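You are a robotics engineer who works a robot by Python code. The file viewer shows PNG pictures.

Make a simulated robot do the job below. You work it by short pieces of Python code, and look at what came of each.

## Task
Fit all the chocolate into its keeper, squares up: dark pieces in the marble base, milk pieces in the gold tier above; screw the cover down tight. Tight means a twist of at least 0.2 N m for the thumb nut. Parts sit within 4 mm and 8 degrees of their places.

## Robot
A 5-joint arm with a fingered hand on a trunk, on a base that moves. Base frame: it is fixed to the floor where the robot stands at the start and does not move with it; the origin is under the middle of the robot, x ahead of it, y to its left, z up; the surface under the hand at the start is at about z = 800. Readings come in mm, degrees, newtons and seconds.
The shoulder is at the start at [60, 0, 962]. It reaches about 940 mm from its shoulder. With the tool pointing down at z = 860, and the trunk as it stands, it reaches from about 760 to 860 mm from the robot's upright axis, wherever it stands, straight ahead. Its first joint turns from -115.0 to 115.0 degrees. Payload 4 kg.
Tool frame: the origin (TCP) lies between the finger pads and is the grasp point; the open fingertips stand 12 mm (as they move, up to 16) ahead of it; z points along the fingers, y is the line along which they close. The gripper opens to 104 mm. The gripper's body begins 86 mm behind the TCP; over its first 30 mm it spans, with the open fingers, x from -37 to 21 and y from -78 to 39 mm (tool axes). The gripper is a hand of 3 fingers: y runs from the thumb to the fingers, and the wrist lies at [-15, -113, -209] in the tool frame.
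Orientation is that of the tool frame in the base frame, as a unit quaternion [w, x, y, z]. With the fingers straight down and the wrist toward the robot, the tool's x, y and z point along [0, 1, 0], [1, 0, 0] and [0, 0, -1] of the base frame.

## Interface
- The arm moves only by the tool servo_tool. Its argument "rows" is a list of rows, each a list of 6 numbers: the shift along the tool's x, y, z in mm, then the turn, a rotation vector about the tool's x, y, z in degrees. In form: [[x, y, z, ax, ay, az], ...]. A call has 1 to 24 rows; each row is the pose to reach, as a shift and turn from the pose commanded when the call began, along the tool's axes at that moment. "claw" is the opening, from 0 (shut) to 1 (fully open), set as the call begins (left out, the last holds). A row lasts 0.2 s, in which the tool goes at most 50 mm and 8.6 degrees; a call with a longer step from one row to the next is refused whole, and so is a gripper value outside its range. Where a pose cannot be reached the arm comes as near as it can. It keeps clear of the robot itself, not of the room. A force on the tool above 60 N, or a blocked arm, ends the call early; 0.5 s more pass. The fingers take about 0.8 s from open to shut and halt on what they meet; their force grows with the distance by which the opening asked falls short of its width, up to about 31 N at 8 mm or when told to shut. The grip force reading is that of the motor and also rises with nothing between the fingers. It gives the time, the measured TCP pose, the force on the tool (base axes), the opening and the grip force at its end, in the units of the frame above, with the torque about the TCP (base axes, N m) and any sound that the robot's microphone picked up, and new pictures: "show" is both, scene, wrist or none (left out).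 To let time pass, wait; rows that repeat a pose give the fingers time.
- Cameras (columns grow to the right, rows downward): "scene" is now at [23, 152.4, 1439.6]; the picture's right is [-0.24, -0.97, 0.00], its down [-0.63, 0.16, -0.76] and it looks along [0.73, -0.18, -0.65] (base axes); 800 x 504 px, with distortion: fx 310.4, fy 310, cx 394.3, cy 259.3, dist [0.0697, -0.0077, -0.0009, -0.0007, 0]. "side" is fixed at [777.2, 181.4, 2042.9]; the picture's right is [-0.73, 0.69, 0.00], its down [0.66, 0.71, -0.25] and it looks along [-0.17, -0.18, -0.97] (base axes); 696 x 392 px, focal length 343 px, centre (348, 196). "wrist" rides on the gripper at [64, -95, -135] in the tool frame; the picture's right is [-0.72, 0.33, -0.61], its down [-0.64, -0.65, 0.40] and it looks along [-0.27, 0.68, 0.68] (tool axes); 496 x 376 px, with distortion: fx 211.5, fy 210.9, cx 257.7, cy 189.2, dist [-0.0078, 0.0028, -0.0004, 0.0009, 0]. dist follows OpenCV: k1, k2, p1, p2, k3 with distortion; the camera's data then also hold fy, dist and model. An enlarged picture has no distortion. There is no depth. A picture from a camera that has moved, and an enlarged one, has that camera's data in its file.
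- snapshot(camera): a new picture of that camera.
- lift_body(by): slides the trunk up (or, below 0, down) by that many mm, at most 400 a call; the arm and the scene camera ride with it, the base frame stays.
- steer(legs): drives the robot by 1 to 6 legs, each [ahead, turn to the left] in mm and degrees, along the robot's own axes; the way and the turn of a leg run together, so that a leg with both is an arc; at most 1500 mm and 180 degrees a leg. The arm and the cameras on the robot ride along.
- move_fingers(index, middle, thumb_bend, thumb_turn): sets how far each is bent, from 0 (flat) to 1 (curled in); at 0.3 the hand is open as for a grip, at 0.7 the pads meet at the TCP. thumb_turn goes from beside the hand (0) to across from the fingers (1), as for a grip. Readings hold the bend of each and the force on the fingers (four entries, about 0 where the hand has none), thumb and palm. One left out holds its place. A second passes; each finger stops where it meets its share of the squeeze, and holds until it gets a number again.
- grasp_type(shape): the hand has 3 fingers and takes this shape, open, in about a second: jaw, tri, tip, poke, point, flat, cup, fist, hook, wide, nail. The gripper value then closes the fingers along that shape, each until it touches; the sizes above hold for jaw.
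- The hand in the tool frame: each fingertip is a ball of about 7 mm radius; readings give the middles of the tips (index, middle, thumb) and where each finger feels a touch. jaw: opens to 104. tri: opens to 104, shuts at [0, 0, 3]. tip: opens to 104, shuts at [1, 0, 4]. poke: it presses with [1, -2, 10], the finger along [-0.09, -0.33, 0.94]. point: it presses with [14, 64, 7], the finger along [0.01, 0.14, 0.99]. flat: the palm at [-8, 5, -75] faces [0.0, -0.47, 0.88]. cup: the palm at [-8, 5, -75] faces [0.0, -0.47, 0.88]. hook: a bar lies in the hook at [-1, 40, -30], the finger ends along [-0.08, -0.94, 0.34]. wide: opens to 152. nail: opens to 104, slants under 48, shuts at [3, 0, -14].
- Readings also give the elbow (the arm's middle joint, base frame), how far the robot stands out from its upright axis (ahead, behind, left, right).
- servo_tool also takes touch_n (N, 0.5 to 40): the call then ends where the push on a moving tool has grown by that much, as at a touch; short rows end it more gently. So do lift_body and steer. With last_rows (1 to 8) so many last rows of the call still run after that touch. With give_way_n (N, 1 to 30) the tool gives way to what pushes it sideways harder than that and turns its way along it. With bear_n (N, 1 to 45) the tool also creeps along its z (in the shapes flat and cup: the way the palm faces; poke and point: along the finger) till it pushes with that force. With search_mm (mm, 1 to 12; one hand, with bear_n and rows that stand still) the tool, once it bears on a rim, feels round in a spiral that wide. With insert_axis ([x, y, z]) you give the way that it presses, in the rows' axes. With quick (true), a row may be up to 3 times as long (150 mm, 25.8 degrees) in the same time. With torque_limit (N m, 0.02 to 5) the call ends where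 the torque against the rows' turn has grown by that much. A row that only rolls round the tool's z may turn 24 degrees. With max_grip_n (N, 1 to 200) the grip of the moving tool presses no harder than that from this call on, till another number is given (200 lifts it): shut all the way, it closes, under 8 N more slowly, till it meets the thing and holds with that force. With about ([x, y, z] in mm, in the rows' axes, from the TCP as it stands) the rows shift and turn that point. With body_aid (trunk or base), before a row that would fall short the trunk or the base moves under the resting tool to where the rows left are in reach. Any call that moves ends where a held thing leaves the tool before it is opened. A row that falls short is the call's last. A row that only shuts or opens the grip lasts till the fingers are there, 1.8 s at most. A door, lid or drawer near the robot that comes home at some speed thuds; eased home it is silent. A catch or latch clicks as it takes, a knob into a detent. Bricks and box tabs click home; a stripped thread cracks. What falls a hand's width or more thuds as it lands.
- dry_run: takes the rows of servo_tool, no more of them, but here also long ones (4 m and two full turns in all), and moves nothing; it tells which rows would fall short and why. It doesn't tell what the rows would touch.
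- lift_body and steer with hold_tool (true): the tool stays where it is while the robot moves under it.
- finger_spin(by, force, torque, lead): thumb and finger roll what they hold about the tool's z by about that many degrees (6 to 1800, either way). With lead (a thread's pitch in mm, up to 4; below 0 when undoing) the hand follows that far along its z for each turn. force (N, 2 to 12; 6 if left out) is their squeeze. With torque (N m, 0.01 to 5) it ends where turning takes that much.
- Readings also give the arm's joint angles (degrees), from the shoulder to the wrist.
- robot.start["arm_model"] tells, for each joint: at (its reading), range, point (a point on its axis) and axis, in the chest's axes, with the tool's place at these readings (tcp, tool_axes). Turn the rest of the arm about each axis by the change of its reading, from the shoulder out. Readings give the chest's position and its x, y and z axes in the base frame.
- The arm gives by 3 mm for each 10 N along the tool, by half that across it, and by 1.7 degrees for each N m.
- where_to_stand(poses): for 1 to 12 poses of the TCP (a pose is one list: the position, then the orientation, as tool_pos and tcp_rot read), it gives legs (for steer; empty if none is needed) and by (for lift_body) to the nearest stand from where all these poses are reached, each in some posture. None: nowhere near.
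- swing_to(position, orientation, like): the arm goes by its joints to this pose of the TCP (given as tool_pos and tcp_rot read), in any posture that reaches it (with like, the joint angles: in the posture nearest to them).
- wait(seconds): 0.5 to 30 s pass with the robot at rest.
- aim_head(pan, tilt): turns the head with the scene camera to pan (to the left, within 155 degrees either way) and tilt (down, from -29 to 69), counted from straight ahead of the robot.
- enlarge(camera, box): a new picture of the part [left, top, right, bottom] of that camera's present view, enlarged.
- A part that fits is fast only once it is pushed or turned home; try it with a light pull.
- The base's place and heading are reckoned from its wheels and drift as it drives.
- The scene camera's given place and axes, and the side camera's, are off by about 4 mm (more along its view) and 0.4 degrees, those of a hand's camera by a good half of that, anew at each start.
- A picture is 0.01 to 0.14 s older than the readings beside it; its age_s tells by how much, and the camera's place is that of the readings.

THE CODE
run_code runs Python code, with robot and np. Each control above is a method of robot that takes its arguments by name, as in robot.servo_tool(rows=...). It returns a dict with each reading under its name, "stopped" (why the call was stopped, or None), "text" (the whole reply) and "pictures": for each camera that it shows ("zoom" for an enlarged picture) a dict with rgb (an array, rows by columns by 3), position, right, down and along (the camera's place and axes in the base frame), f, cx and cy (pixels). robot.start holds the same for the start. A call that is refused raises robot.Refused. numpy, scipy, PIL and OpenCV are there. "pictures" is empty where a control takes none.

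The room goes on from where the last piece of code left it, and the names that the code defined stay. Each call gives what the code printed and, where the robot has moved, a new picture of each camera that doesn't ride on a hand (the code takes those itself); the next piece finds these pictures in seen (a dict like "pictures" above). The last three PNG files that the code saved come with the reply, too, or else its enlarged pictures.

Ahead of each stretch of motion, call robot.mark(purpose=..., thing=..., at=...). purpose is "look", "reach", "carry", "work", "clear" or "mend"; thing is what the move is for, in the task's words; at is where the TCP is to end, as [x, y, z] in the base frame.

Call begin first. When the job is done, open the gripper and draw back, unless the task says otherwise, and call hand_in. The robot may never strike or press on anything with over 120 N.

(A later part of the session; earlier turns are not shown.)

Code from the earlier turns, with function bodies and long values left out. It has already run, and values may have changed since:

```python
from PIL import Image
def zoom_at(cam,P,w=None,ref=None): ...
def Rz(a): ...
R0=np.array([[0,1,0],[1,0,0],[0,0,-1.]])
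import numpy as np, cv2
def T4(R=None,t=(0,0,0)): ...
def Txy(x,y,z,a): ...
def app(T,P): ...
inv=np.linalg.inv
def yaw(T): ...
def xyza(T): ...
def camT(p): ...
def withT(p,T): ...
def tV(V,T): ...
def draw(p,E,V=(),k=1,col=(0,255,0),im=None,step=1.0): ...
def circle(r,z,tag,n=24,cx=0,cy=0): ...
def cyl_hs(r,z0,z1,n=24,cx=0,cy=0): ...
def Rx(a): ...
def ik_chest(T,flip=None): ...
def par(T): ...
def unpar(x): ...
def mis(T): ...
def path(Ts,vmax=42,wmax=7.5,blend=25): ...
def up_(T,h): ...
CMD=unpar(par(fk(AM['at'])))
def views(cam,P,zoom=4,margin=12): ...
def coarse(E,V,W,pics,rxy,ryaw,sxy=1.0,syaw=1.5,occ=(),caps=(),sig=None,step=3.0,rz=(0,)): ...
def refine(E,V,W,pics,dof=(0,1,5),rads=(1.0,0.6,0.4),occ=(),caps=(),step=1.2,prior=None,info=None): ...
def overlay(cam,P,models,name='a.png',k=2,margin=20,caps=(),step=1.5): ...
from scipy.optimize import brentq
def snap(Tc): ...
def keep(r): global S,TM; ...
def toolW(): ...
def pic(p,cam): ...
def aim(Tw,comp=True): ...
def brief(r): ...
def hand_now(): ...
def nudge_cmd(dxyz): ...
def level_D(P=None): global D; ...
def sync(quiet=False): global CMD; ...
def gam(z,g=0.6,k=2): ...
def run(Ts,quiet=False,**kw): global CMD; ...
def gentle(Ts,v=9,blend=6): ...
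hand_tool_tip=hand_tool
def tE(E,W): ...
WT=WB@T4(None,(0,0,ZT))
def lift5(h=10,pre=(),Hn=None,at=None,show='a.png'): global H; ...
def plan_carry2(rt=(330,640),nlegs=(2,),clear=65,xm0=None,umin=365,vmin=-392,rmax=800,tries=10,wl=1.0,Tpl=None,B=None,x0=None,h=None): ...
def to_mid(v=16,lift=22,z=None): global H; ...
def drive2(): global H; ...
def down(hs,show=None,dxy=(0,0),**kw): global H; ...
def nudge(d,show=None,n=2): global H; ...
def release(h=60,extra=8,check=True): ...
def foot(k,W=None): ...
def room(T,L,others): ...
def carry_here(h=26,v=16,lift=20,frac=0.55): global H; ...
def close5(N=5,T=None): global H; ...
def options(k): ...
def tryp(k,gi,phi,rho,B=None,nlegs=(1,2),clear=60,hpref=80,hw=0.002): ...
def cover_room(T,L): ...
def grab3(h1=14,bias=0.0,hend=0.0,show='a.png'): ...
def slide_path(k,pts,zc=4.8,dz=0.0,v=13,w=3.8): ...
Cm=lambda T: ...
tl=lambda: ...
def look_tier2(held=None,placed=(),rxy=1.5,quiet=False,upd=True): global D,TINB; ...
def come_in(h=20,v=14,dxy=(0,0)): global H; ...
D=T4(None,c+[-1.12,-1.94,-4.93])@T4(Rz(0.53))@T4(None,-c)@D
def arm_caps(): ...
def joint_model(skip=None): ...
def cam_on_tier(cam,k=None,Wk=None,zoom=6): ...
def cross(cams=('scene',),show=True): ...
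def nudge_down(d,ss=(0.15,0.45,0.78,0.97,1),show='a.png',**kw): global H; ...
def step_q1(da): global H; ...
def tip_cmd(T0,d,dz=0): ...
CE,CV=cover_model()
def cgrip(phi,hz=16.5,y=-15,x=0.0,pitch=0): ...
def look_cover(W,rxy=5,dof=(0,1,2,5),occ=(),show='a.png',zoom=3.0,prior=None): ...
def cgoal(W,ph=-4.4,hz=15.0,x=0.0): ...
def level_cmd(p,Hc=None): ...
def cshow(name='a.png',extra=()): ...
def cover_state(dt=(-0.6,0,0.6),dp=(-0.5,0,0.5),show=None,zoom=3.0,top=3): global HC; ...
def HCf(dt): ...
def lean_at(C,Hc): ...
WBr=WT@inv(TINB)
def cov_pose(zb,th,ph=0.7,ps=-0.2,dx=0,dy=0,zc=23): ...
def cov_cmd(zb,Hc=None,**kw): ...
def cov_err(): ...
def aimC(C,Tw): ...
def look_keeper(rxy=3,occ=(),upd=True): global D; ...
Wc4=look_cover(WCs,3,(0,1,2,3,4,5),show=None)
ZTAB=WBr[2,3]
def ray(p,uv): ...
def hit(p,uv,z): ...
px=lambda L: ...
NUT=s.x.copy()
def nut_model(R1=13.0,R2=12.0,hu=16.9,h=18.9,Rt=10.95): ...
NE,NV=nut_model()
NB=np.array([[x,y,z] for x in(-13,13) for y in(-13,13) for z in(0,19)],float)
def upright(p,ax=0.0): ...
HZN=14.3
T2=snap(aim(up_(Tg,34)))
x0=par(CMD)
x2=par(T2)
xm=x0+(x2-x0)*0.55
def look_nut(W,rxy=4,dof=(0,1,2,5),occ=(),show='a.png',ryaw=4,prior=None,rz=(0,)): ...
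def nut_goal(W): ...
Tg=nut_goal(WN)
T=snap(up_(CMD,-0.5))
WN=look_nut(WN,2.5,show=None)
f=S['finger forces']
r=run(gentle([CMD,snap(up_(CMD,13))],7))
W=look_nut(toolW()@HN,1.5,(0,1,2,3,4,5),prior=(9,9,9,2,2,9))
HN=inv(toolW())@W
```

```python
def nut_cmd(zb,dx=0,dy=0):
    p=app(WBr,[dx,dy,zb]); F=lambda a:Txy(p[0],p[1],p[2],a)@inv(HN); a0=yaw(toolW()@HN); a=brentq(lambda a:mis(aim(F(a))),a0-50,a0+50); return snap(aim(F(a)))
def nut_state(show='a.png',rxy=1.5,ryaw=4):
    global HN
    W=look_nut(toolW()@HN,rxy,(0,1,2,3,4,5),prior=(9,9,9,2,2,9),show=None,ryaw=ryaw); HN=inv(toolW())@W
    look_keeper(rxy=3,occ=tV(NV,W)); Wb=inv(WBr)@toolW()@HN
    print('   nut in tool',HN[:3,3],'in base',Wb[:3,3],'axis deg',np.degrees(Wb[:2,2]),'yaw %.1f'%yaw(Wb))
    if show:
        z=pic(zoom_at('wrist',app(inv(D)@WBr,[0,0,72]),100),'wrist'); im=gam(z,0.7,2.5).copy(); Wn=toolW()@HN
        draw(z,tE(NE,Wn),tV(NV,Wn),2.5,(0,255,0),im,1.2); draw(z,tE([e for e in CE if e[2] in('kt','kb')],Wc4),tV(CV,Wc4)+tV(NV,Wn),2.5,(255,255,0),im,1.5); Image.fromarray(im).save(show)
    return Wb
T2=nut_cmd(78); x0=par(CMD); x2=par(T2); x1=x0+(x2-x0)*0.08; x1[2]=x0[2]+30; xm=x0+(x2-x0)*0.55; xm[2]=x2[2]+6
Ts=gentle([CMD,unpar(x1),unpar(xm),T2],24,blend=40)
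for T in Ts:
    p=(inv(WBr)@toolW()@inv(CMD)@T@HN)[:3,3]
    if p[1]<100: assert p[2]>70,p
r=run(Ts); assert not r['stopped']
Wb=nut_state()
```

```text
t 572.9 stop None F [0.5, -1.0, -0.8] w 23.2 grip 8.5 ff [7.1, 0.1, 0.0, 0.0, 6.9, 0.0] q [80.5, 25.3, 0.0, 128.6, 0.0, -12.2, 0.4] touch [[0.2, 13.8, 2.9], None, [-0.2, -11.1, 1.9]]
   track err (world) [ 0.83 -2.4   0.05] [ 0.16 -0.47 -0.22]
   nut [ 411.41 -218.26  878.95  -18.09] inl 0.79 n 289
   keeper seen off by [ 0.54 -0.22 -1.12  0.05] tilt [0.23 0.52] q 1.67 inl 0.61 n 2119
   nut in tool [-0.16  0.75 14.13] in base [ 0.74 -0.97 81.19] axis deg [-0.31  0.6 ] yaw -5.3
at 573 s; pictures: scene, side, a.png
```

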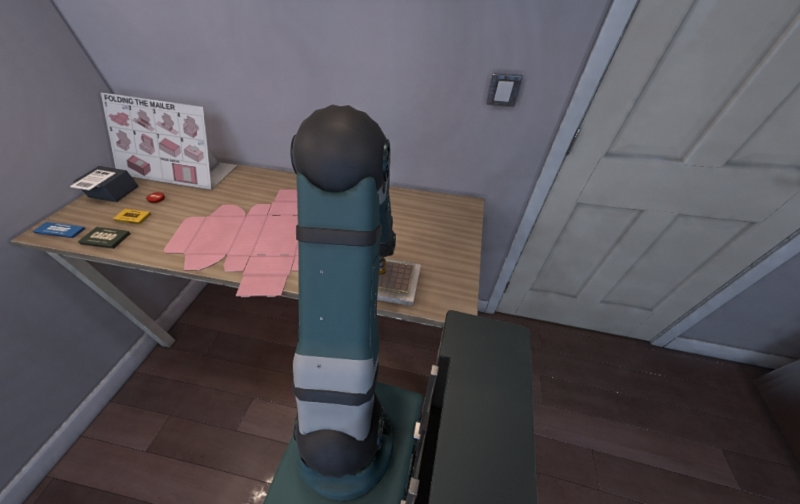

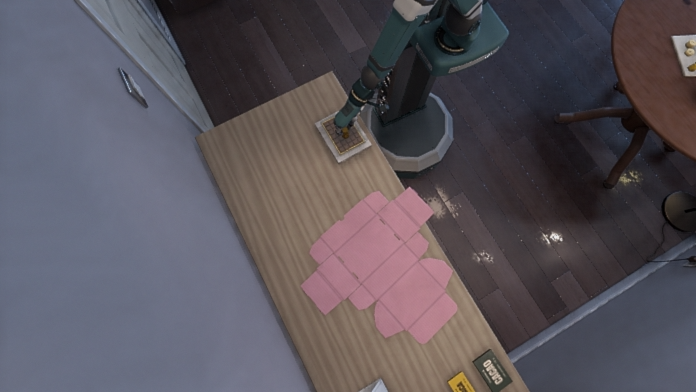

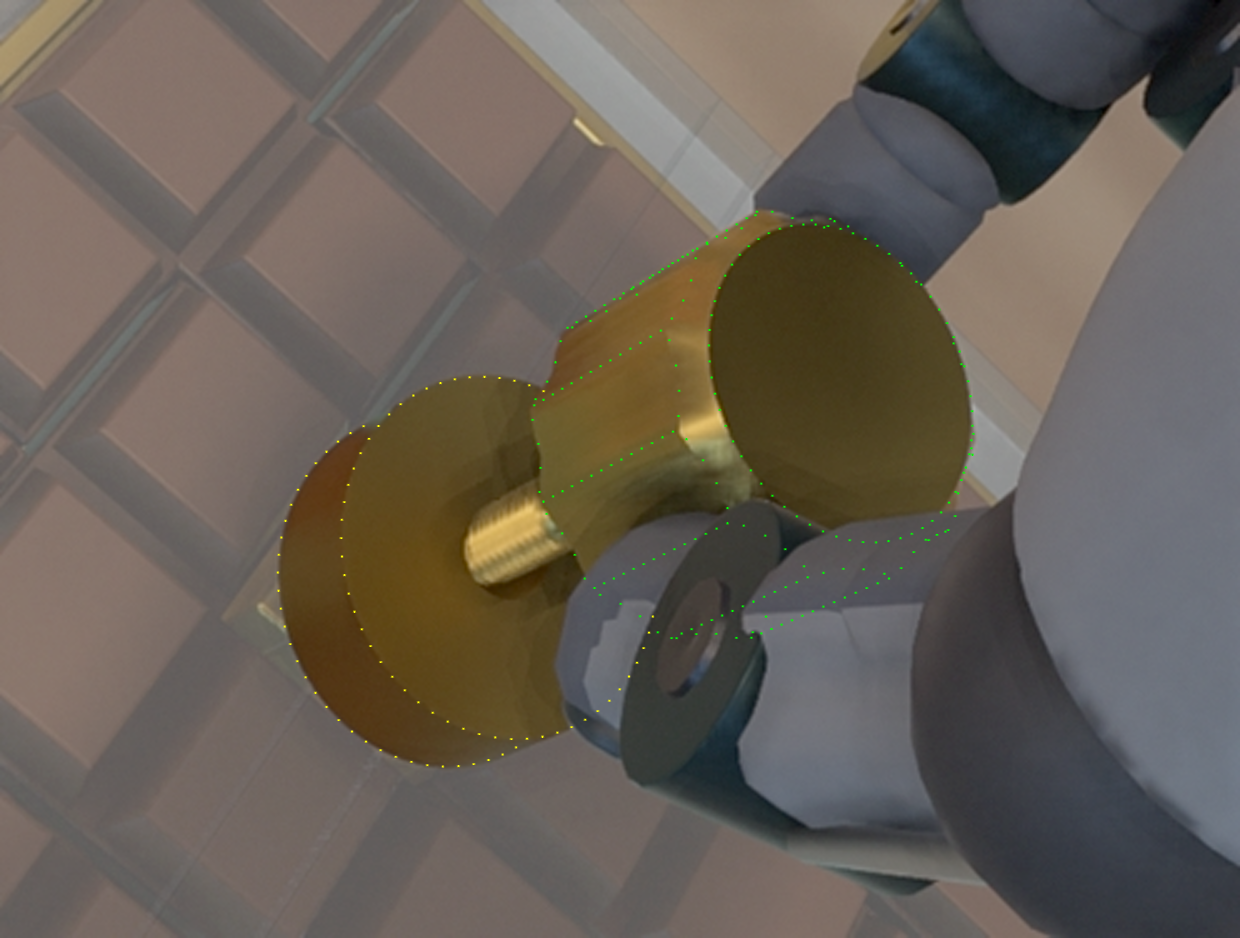

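```python
KE=[e for e in CE if e[2] in('kt','kb')]; KV=CV[:1]
def nut_cross(show=True,cams=('scene','side')):
    Wn=toolW()@HN; allp=list(views('wrist',app(Wn,NB),6,14)[1])
    for cam,nm in zip(cams,('a.png','b.png')):
        P=app(WBr,[0,0,70]); p0,ps=views(cam,np.array([P]),6,2); caps=hand_now(); Ej,Vj=joint_model(None); E=tE(KE,inv(WT)@Wc4)*3+Ej; V=tV(KV,inv(WT)@Wc4)+Vj; inf={}
        W,q=coarse(E,V,WT,ps,7,1,0.7,1.0,tV(NV,Wn),arm_caps() if cam=='side' else caps); W=refine(E,V,W,ps,(0,1,5),(1.2,.8,.6),tV(NV,Wn),arm_caps() if cam=='side' else caps)
        W=refine(tE(KE,inv(WT)@Wc4),tV(KV,inv(WT)@Wc4),W,ps,(0,1),(.8,.6),tV(NV,Wn),caps,step=0.7,info=inf); M=WT@inv(W); ps=[withT(p,M@camT(p)) for p in ps]; print('  ',cam,xyza(W)-xyza(WT),inf)
        if show:
            z=pic(zoom_at(cam,app(inv(D),P) if cam=='scene' else P,24),cam); z=withT(z,M@camT(z)); im=gam(z,0.7,1.6).copy(); draw(z,tE(NE,Wn),tV(NV,Wn),1.6,(0,255,0),im,1.2); draw(z,tE(KE,Wc4),tV(KV,Wc4)+tV(NV,Wn),1.6,(255,255,0),im,1.5); Image.fromarray(im).save(nm)
        try: inf={}; W2=refine(NE,NV,Wn,ps,(0,1),(1.2,.8,.6),(),caps,step=0.6,info=inf); print('     nut alone',(inv(WBr)@W2)[:3,3],inf)
        except Exception: print('     hidden')
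nut_cross()
```

```text
scene [-0.61  1.38  0.   -0.09] {'inl': np.float64(0.592), 'n': 125, 'med': 0.0341141895179097}
     nut alone [ 0.46 -1.67 81.2 ] {'inl': np.float64(0.33962264150943394), 'n': 159, 'med': 0.13136761113595358}
   side [-1.14 -0.77  0.   -0.33] {'inl': np.float64(0.3942307692307692), 'n': 104, 'med': 0.15707488111279927}
     nut alone [ 0.59 -1.46 81.2 ] {'inl': np.float64(0.17751479289940827), 'n': 338, 'med': 0.25907190957301846}
at 573 s; pictures: a.png, b.png
```

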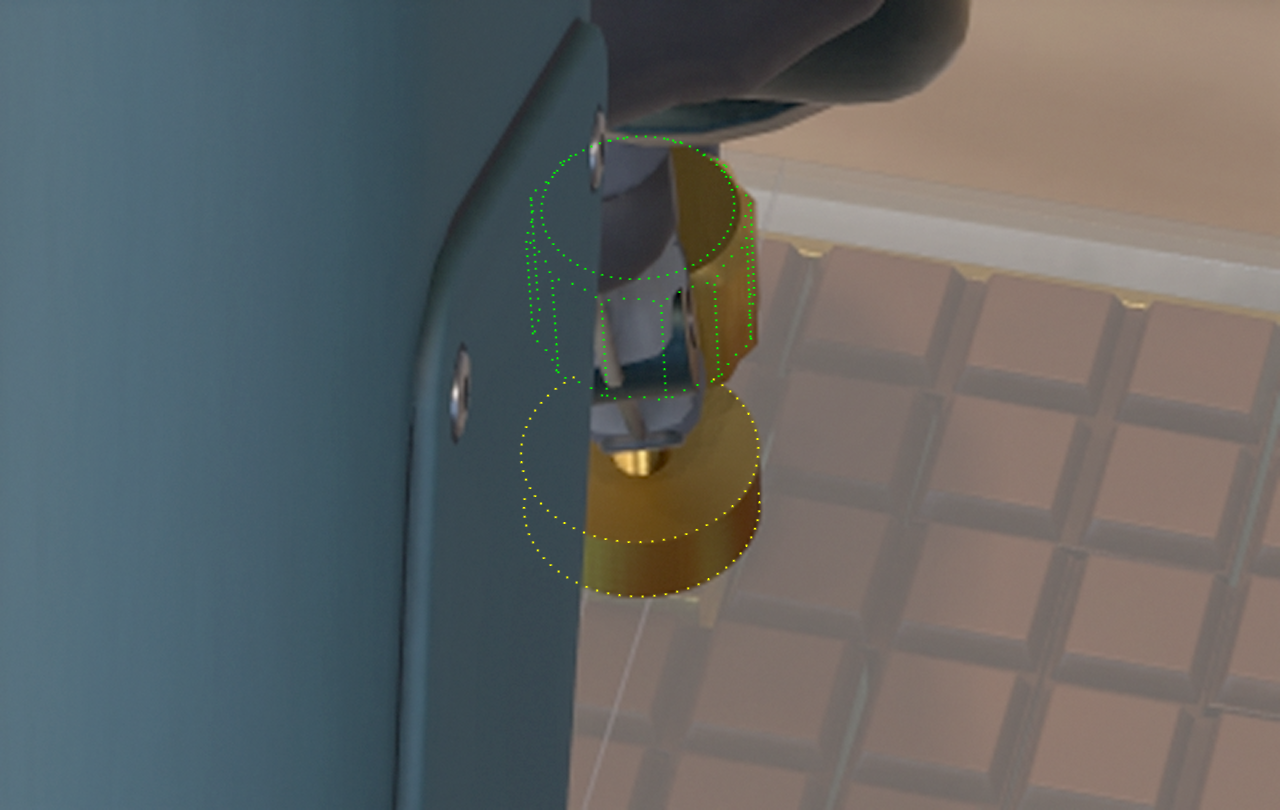

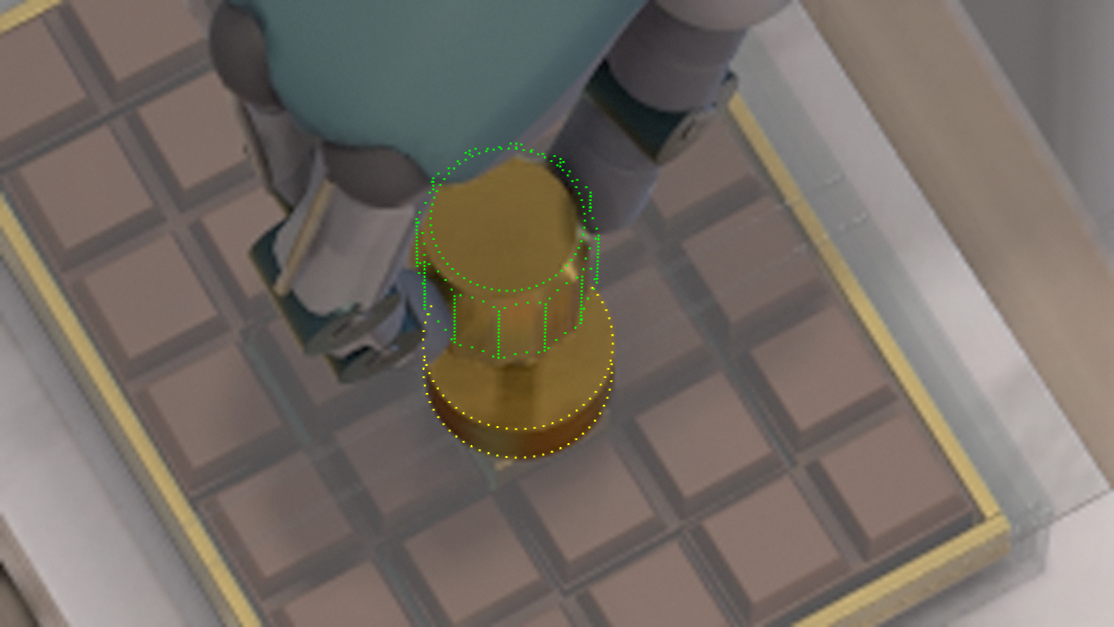

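```python
rayN=np.array([-64,96,141.]); rayN/=np.linalg.norm(rayN); DEP=1.2
HN=T4(None,rayN*DEP)@HN; print(HN[:3,3],(inv(WBr)@toolW()@HN)[:3,3])
r=run([nut_cmd(z,0.1,0.3) for z in (79,76.5,73.5,71.8,71.3)]); assert not r['stopped']
Wb=nut_state(show='c.png'); HN=T4(None,rayN*DEP)@HN; print('corrected',HN[:3,3],(inv(WBr)@toolW()@HN)[:3,3]); nut_cross()
```

```text
[-0.58  1.38 15.06] [ 1.44 -1.32 80.28]
  t 574.3 stop None F [-0.3, 0.2, -0.1] w 21.2 grip 7.9 ff [6.8, 0.0, 0.0, 0.0, 6.7, 0.1] q [80.4, 26.6, 0.0, 128.6, 0.0, -13.5, 1.2] touch [[0.1, 13.9, 2.7], None, [0.4, -11.7, 1.1]]
   track err (world) [ 1.14 -3.27 -0.23] [-0.04 -0.38 -0.38]
   nut [ 410.79 -216.29  870.26  -19.35] inl 0.76 n 279
   keeper seen off by [ 0.34 -0.75 -0.55 -0.04] tilt [0.4  0.38] q 1.70 inl 0.68 n 2077
   nut in tool [ 0.32  1.64 14.77] in base [ 0.61  1.18 71.91] axis deg [-0.27 -0.42] yaw -6.4
corrected [-0.1   2.28 15.7 ] [ 1.3   0.82 70.99]
   scene [-0.26  2.01  0.   -0.02] {'inl': np.float64(0.5172413793103449), 'n': 116, 'med': 0.02904729366112891}
     nut alone [ 1.22  0.77 70.99] {'inl': np.float64(0.34810126582278483), 'n': 158, 'med': 0.16458531366219453}
   side [-1.16 -0.85  0.   -0.33] {'inl': np.float64(0.5164835164835165), 'n': 91, 'med': 0.10476280639159226}
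     nut alone [ 1.94  1.04 71.  ] {'inl': np.float64(0.3113207547169811), 'n': 318, 'med': 0.18930639793793808}
at 574 s; pictures: scene, side, c.png, a.png, b.png
```

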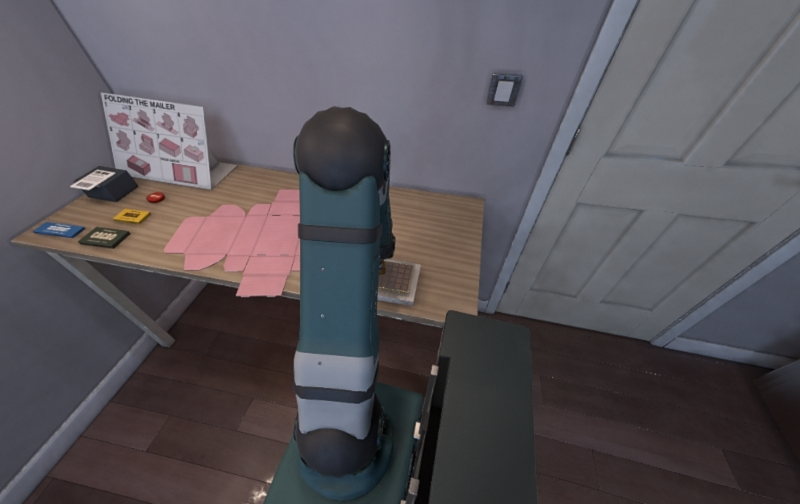

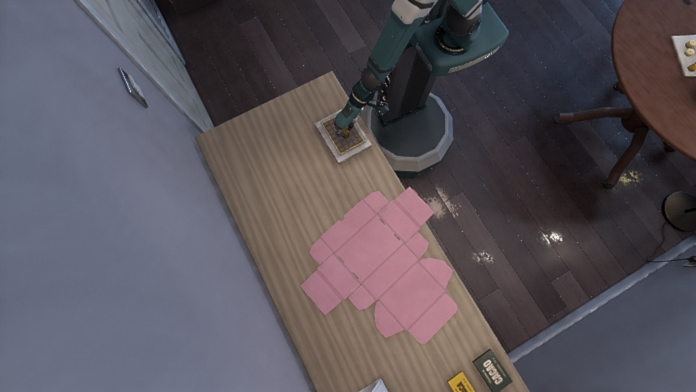

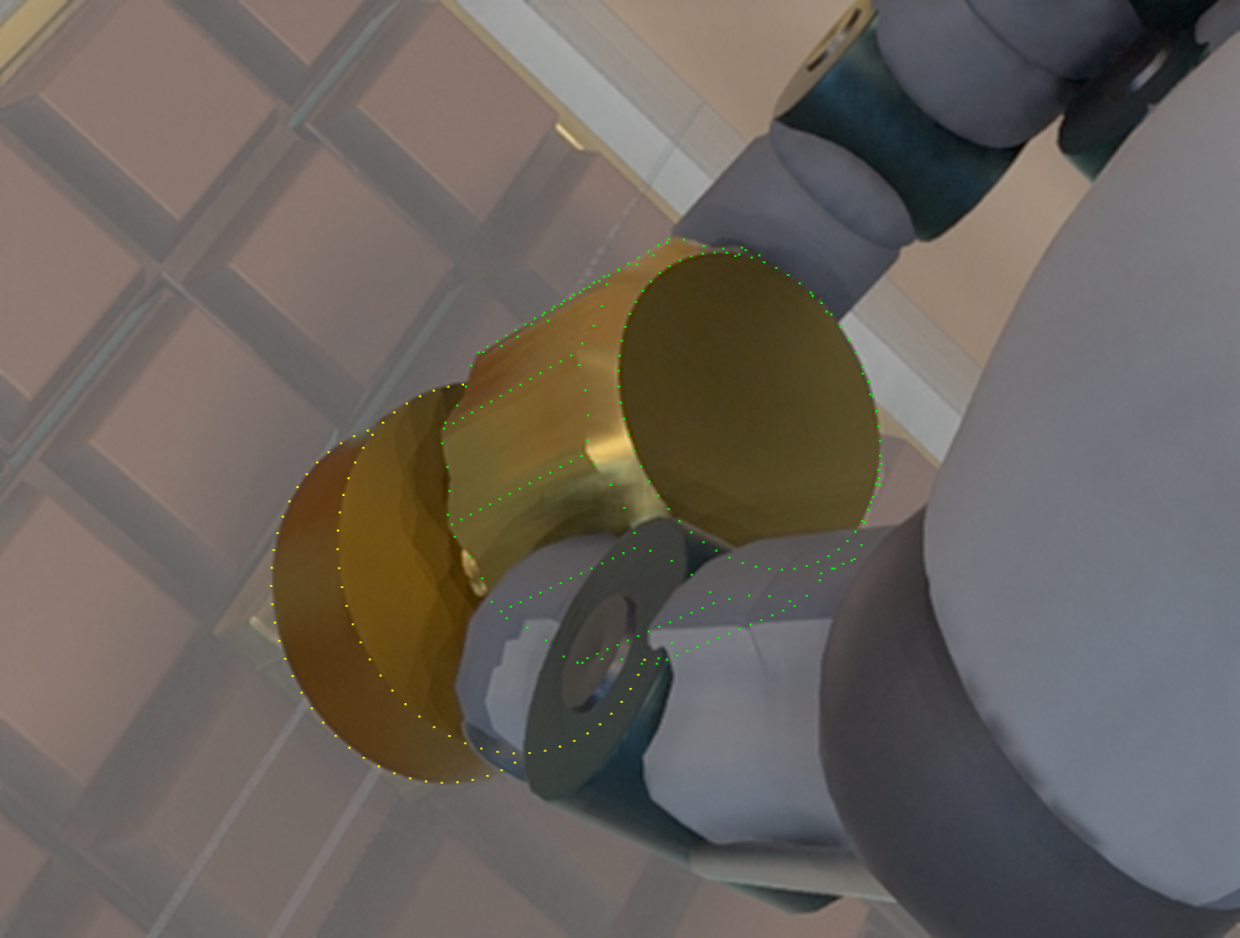

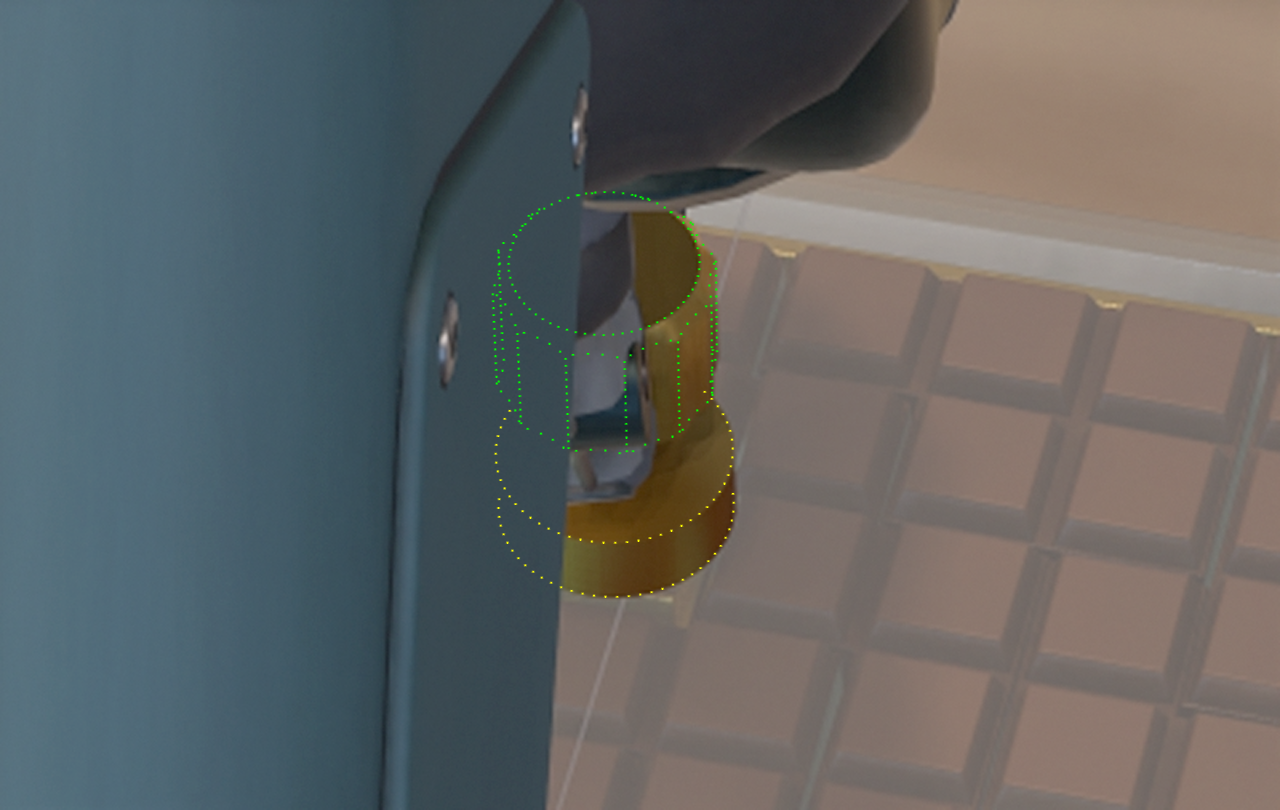

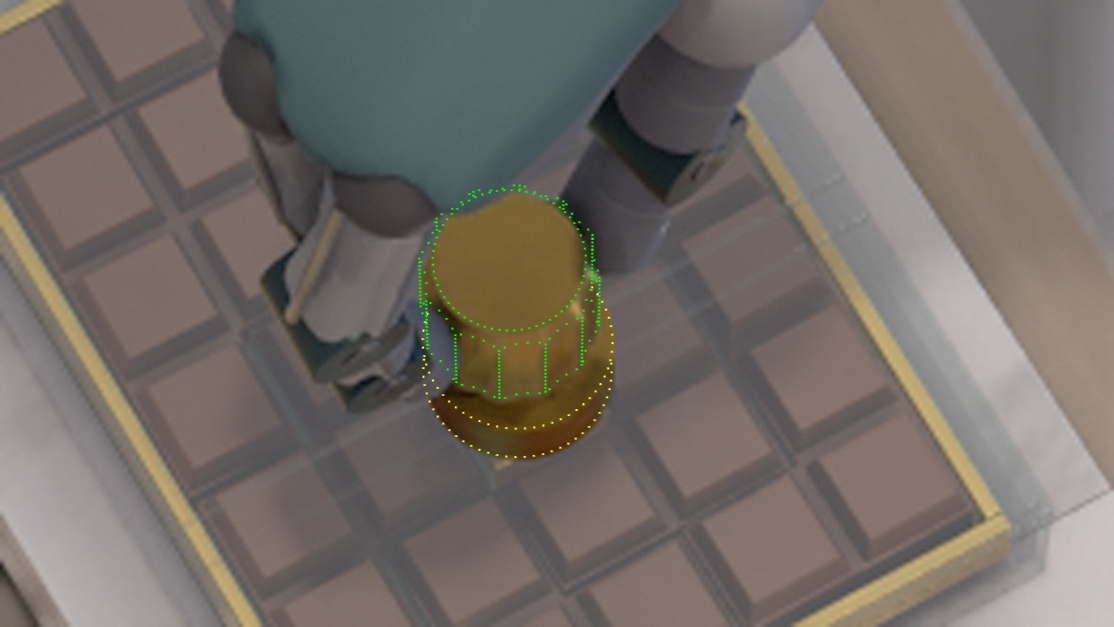

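```python
robot.mark(purpose='work',thing='thumb nut',at=[float(a) for a in app(inv(D)@WBr,[0,0,74.5])])
Ts=[nudge_cmd([-1.15,-0.6,-z]) for z in (0.2,0.8,1.8,3,4.2,5.4,6.6,7.8,9,10.2)]
r=run(Ts,touch_n=3)
if r['stopped']: sync()
Wb=nut_state(show='c.png'); HN=T4(None,rayN*DEP)@HN; print('corrected',HN[:3,3],(inv(WBr)@toolW()@HN)[:3,3]); nut_cross()
```

```text
t 576.9 stop stopped in row 10: the force on the tool changed by as much as was asked; the commanded pose now lies on the row's line, as far along as the tool got F [-0.7, -0.5, 0.4] w 20.7 grip 8.3 ff [6.7, 0.1, 0.0, 0.0, 7.1, 0.0] q [80.3, 27.7, 0.0, 128.8, 0.0, -14.8, 1.2] touch [[0.0, 14.2, 3.2], None, [0.8, -10.1, 1.6]]
   track err (world) [0. 0. 0.] [-0.  0. -0.]
   sync [ 0.64 -3.21  0.68  0.08 -0.02  0.18] rms 0.29 mis -0.14 track [-0.63  3.21 -0.69 -0.08  0.02 -0.18] tips [ -0.   18.    4.1  -8.   -3.  -57.9  -0.1 -15.7   3.1]
   nut [ 408.98 -214.68  863.94  -19.4 ] inl 0.71 n 270
   keeper seen off by [0.08 0.18 0.51 0.09] tilt [0.34 0.36] q 1.77 inl 0.65 n 2038
   nut in tool [ 0.44  1.24 14.56] in base [-1.21  1.25 64.54] axis deg [-0.24 -0.33] yaw -6.6
corrected [ 0.02  1.87 15.49] [-0.52  0.9  63.62]
   scene [-0.51  1.52  0.   -0.12] {'inl': np.float64(0.5913978494623656), 'n': 93, 'med': 0.024864577663679083}
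     nut alone [-0.92  0.8  63.62] {'inl': np.float64(0.40268456375838924), 'n': 149, 'med': 0.1394944560716258}
   side [-1.21 -0.8   0.   -0.33] {'inl': np.float64(0.5802469135802469), 'n': 81, 'med': 0.10010316792821683}
     nut alone [ 0.1   1.27 63.63] {'inl': np.float64(0.30094043887147337), 'n': 319, 'med': 0.21516294819345727}
at 577 s; pictures: scene, side, c.png, a.png, b.png
```

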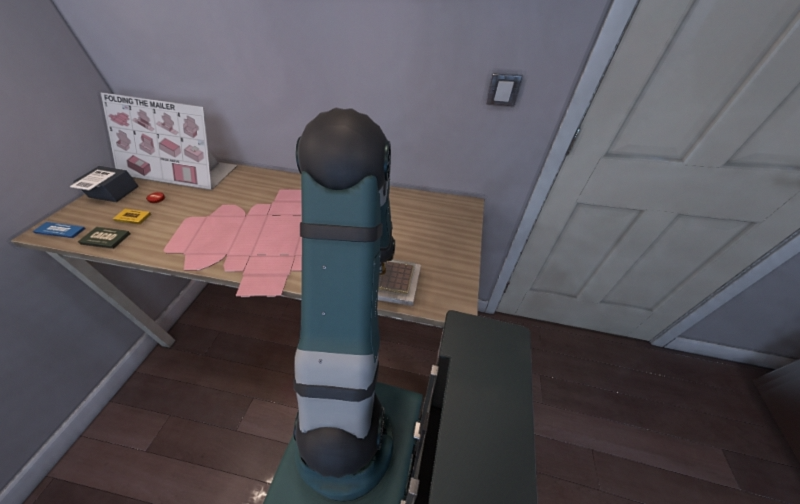

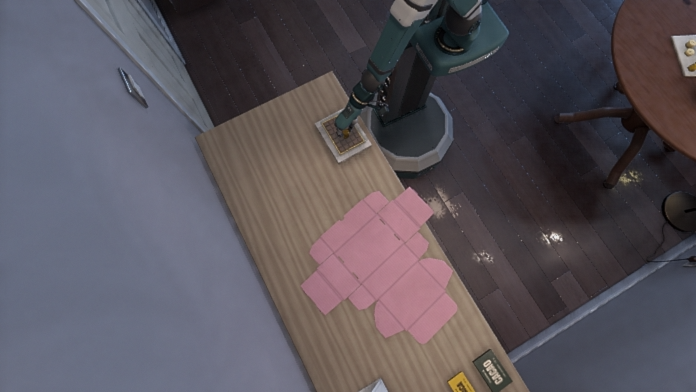

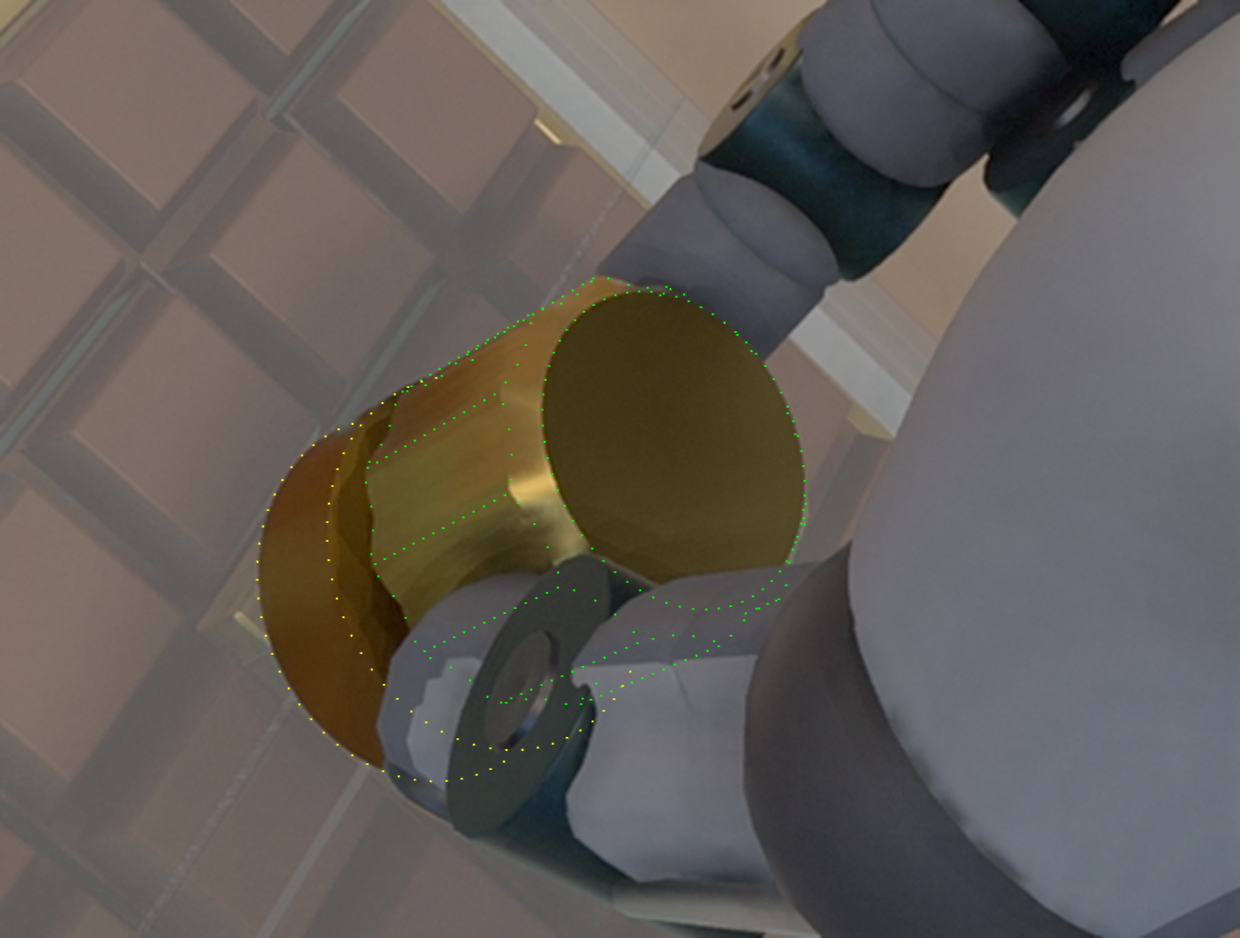

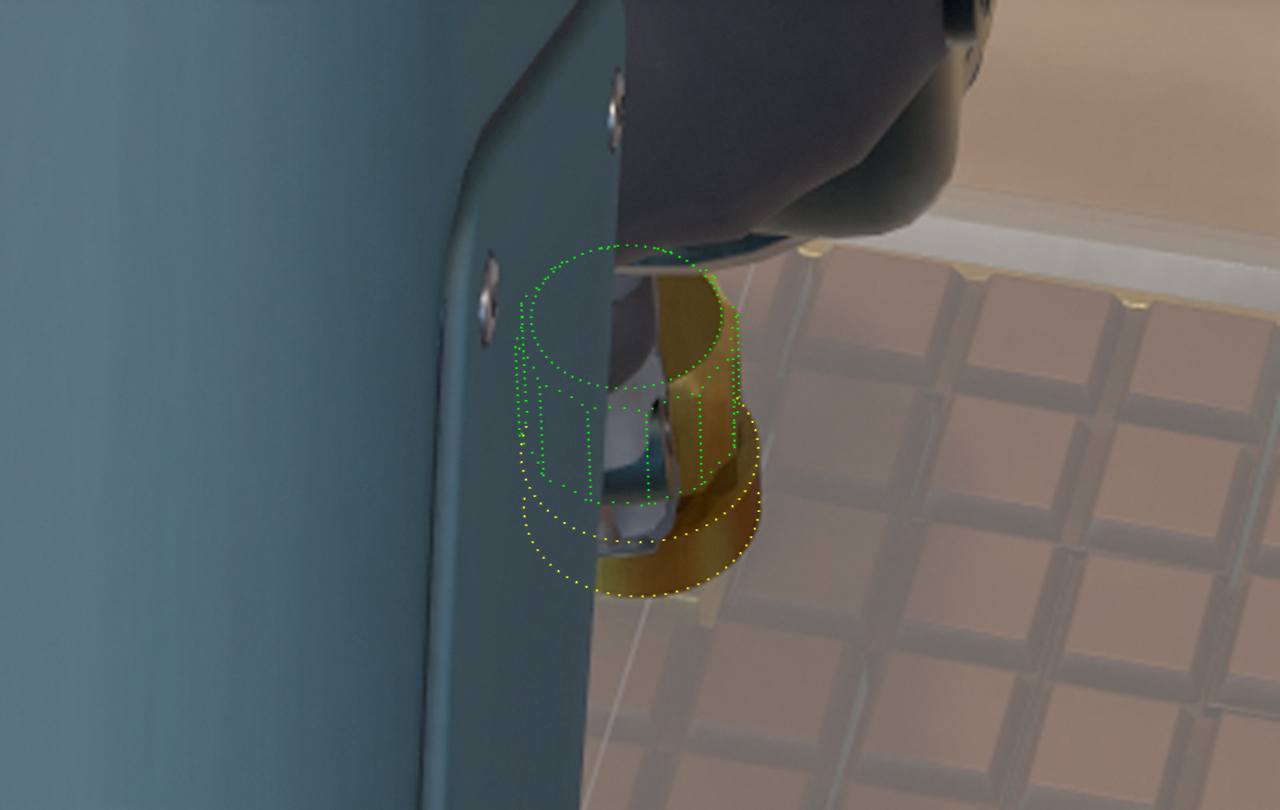

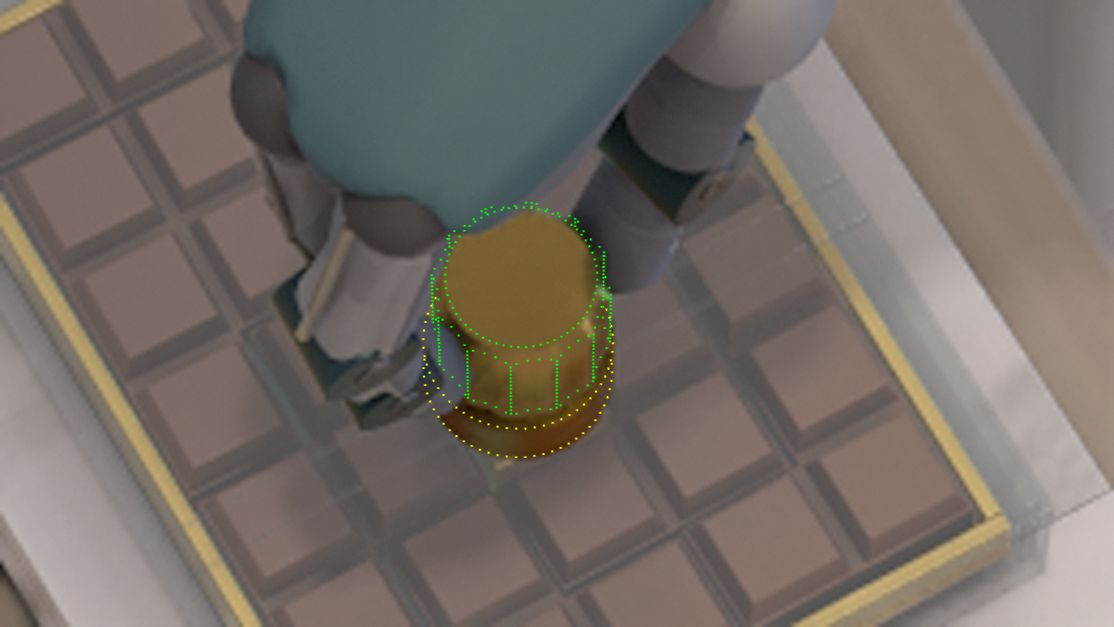

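```python
z0n=(inv(WBr)@toolW()@HN)[2,3]
r=keep(robot.finger_spin(by=360,force=6,torque=0.15,lead=1.0)); brief(r); print(r['text'][:900]); sync()
Image.fromarray(gam(zoom_at('wrist',app(inv(D)@WBr,[0,0,70]),100),0.7,2.5)).save('a.png')
```

```text
t 597.4 stop None F [0.1, -0.3, 0.6] w 23.3 grip 0.1 ff [0.1, 0.0, 0.0, 0.0, 0.1, 0.0] q [80.4, 27.9, 0.0, 128.8, 0.0, -15.0, 1.2] touch None
    ['fingers rolled: 364.0', 'strokes: 10']
time_s: 597.4
tool_pos: [413.4, -224.9, 876.3]
tcp_rot: [0.004, 0.76, 0.65, 0.012]
force: [0.1, -0.3, 0.6]
torque: [-0.03, 0.04, -0.01]
width: 23.3
finger_force: 0.1
shape: tip
bend: [0.59, 0.96, 0.65, 1.0]
finger forces: [0.1, 0.0, 0.0, 0.0, 0.1, 0.0]
fingertips: [[8.8, 21.0, 3.9], [-7.4, -2.5, -51.1], [-8.1, -19.5, 4.1]]
joint angles: [80.4, 27.9, 0.0, 128.8, 0.0, -15.0, 1.2]
elbow: [121.0, -200.9, 1394.9]
trunk travel left (down, up): [-625.0, 365.0]
robot x, y, heading: [-83.6, -231.1, 72.5]
stands out: [286.0, 286.0, 326.0, 521.0]
chest position: [-86.3, -231.3, 1111.7]
chest axes: [[0.3024, 0.9532, 0.0], [-0.9532, 0.3024, 0.0001], [0.0001, 0.0, 1.0]]
head pan, tilt: [-74.9, 47.9]
fingers rolled: 364.0
strokes: 10
   sync [-0.14 -0.05  1.02 -0.01 -0.01 -0.  ] rms 0.27 mis -0.15 track [-2.69  3.29 -0.44 -0.13 -0.03 -0.09] tips [  8.   20.9   4.   -7.9  -3.  -51.1  -7.9 -19.1   3.9]
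at 597 s; pictures: scene, side, a.png
```

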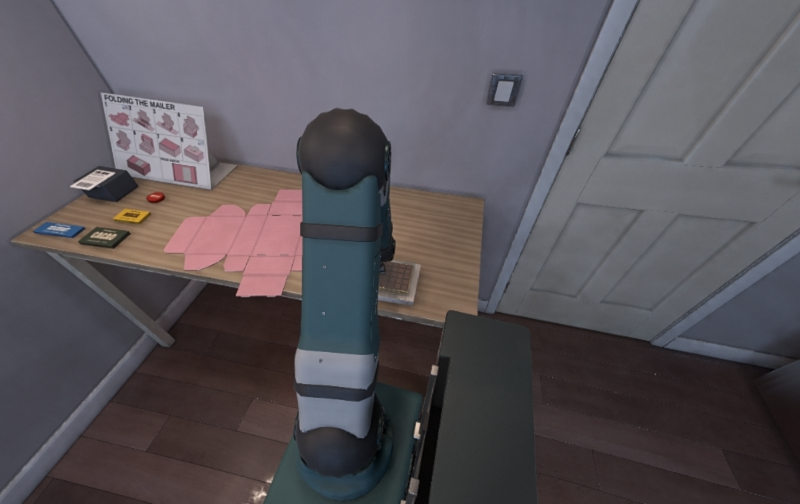

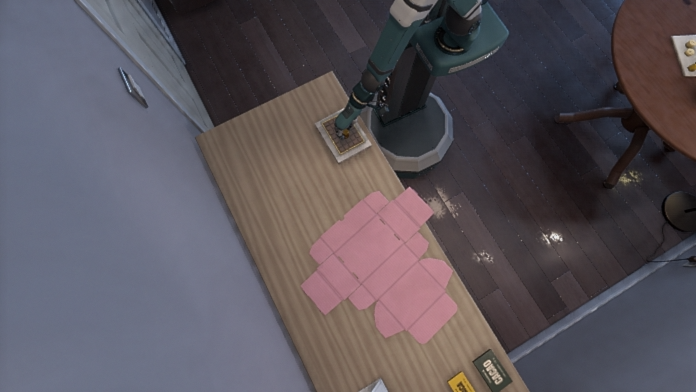

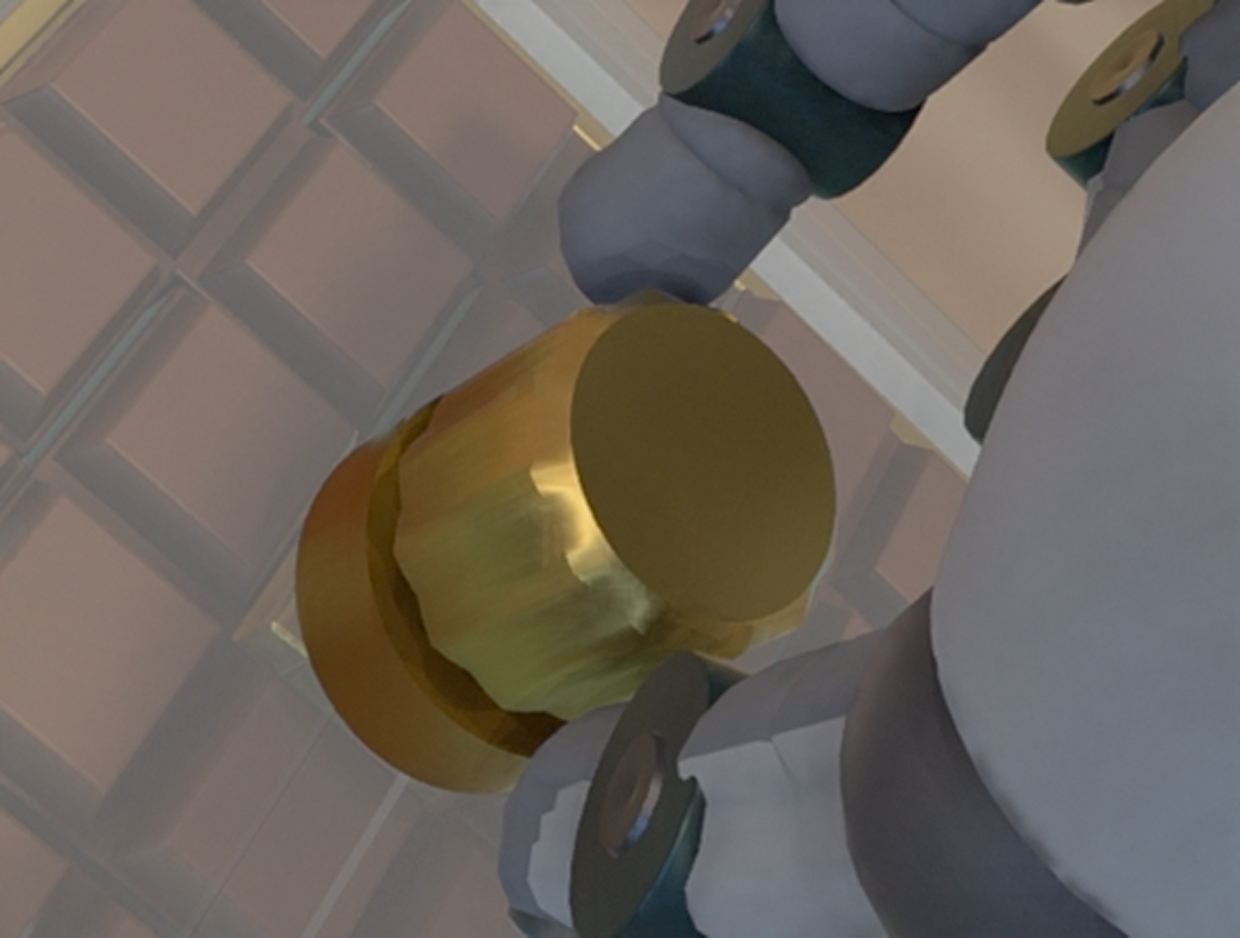

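```python
def hand_tool_spin():
    f=np.array(S['fingertips']); i=f[0]; t=f[2]; yi=i[1]; yt=-t[1]; kn=-0.6*yt-19
    return [(i,i+[-1,8,-8],7.5),(i+[-1,9,-10],(3+0.5*i[0],0.5*yi+27,-38),9.5),((3,0.5*yi+27,-38),(6,30,-75),12),
       (t,t+[0,-6,-13],9.3),(t+[0,-6,-14],(-1+0.6*t[0],kn,-41),9.5),((-1+0.6*t[0],kn,-41),(-1,kn,-42),12),((-1,-0.4*yt-20,-58),(-2,-28,-80),18),
       ((-8,25,-85),(-12,-50,-150),30),((-12,-50,-150),(-15,-113,-209),45)]
hand_tool=hand_tool_spin
def nut_on(z=62.5,show='a.png',xy=None):
    W=WBr@T4(None,(0,0.4,z)); look_keeper(rxy=3,occ=tV(NV,W)); p0,ps=views('wrist',app(W,NB),6,14); caps=hand_now(); inf={}
    Wk=refine(KE,KV,Wc4,ps,(0,1),(.8,.5,.3),tV(NV,W),caps,step=0.6)
    E=[e for e in NE if e[2]!='v']; W,q=coarse(E,NV,W,ps,1.0,15,0.5,2.0,(),caps,step=1.2,rz=(-2,-1,0,1,2))
    W=refine(NE,NV,W,ps,(0,1,2,5),(.8,.5,.3,.3),(),caps,step=0.6,info=inf); Wb=inv(WBr)@W; kb=(inv(WBr)@Wk)[:3,3]
    rr=inv(WBr)[:3,:3]@(app(W,[0,0,9])-p0['position']); rr/=np.linalg.norm(rr); d=Wb[:3,3]-kb; s_=-(d[:2]-(xy if xy is not None else [0.3,0.4]))@rr[:2]/(rr[:2]@rr[:2]); d2=d+rr*s_
    print('   nut in base',xyza(Wb),'inl %.2f'%inf['inl'],'knob',kb,'| on the axis:',d2[:2],'gap over knob %.2f'%(d2[2]-33.74),'tcp in base',(inv(WBr)@toolW())[:3,3])
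    if show:
        z_=pic(zoom_at('wrist',app(inv(D)@WBr,[0,0,68]),80),'wrist'); im=gam(z_,0.7,2.5).copy(); draw(z_,tE(NE,W),tV(NV,W),2.5,(0,255,0),im,1.5); draw(z_,tE(KE,Wk),tV(KV,Wk)+tV(NV,W),2.5,(255,255,0),im,1.5); Image.fromarray(im).save(show)
    return W
W1=nut_on()
Image.fromarray(gam(zoom_at('scene',app(inv(D)@WBr,[0,0,66]),18),0.6,1.3)).save('b.png')
```

```text
keeper seen off by [ 0.09 -1.71  0.03 -0.07] tilt [0.33 0.43] q 1.75 inl 0.66 n 1948
   nut in base [ -1.44   1.23  63.32 -15.9 ] inl 0.64 knob [-0.14 -0.18 25.24] | on the axis: [0.39 0.59] gap over knob 2.13 tcp in base [-2.81 -0.12 77.77]
at 597 s; pictures: a.png, b.png
```

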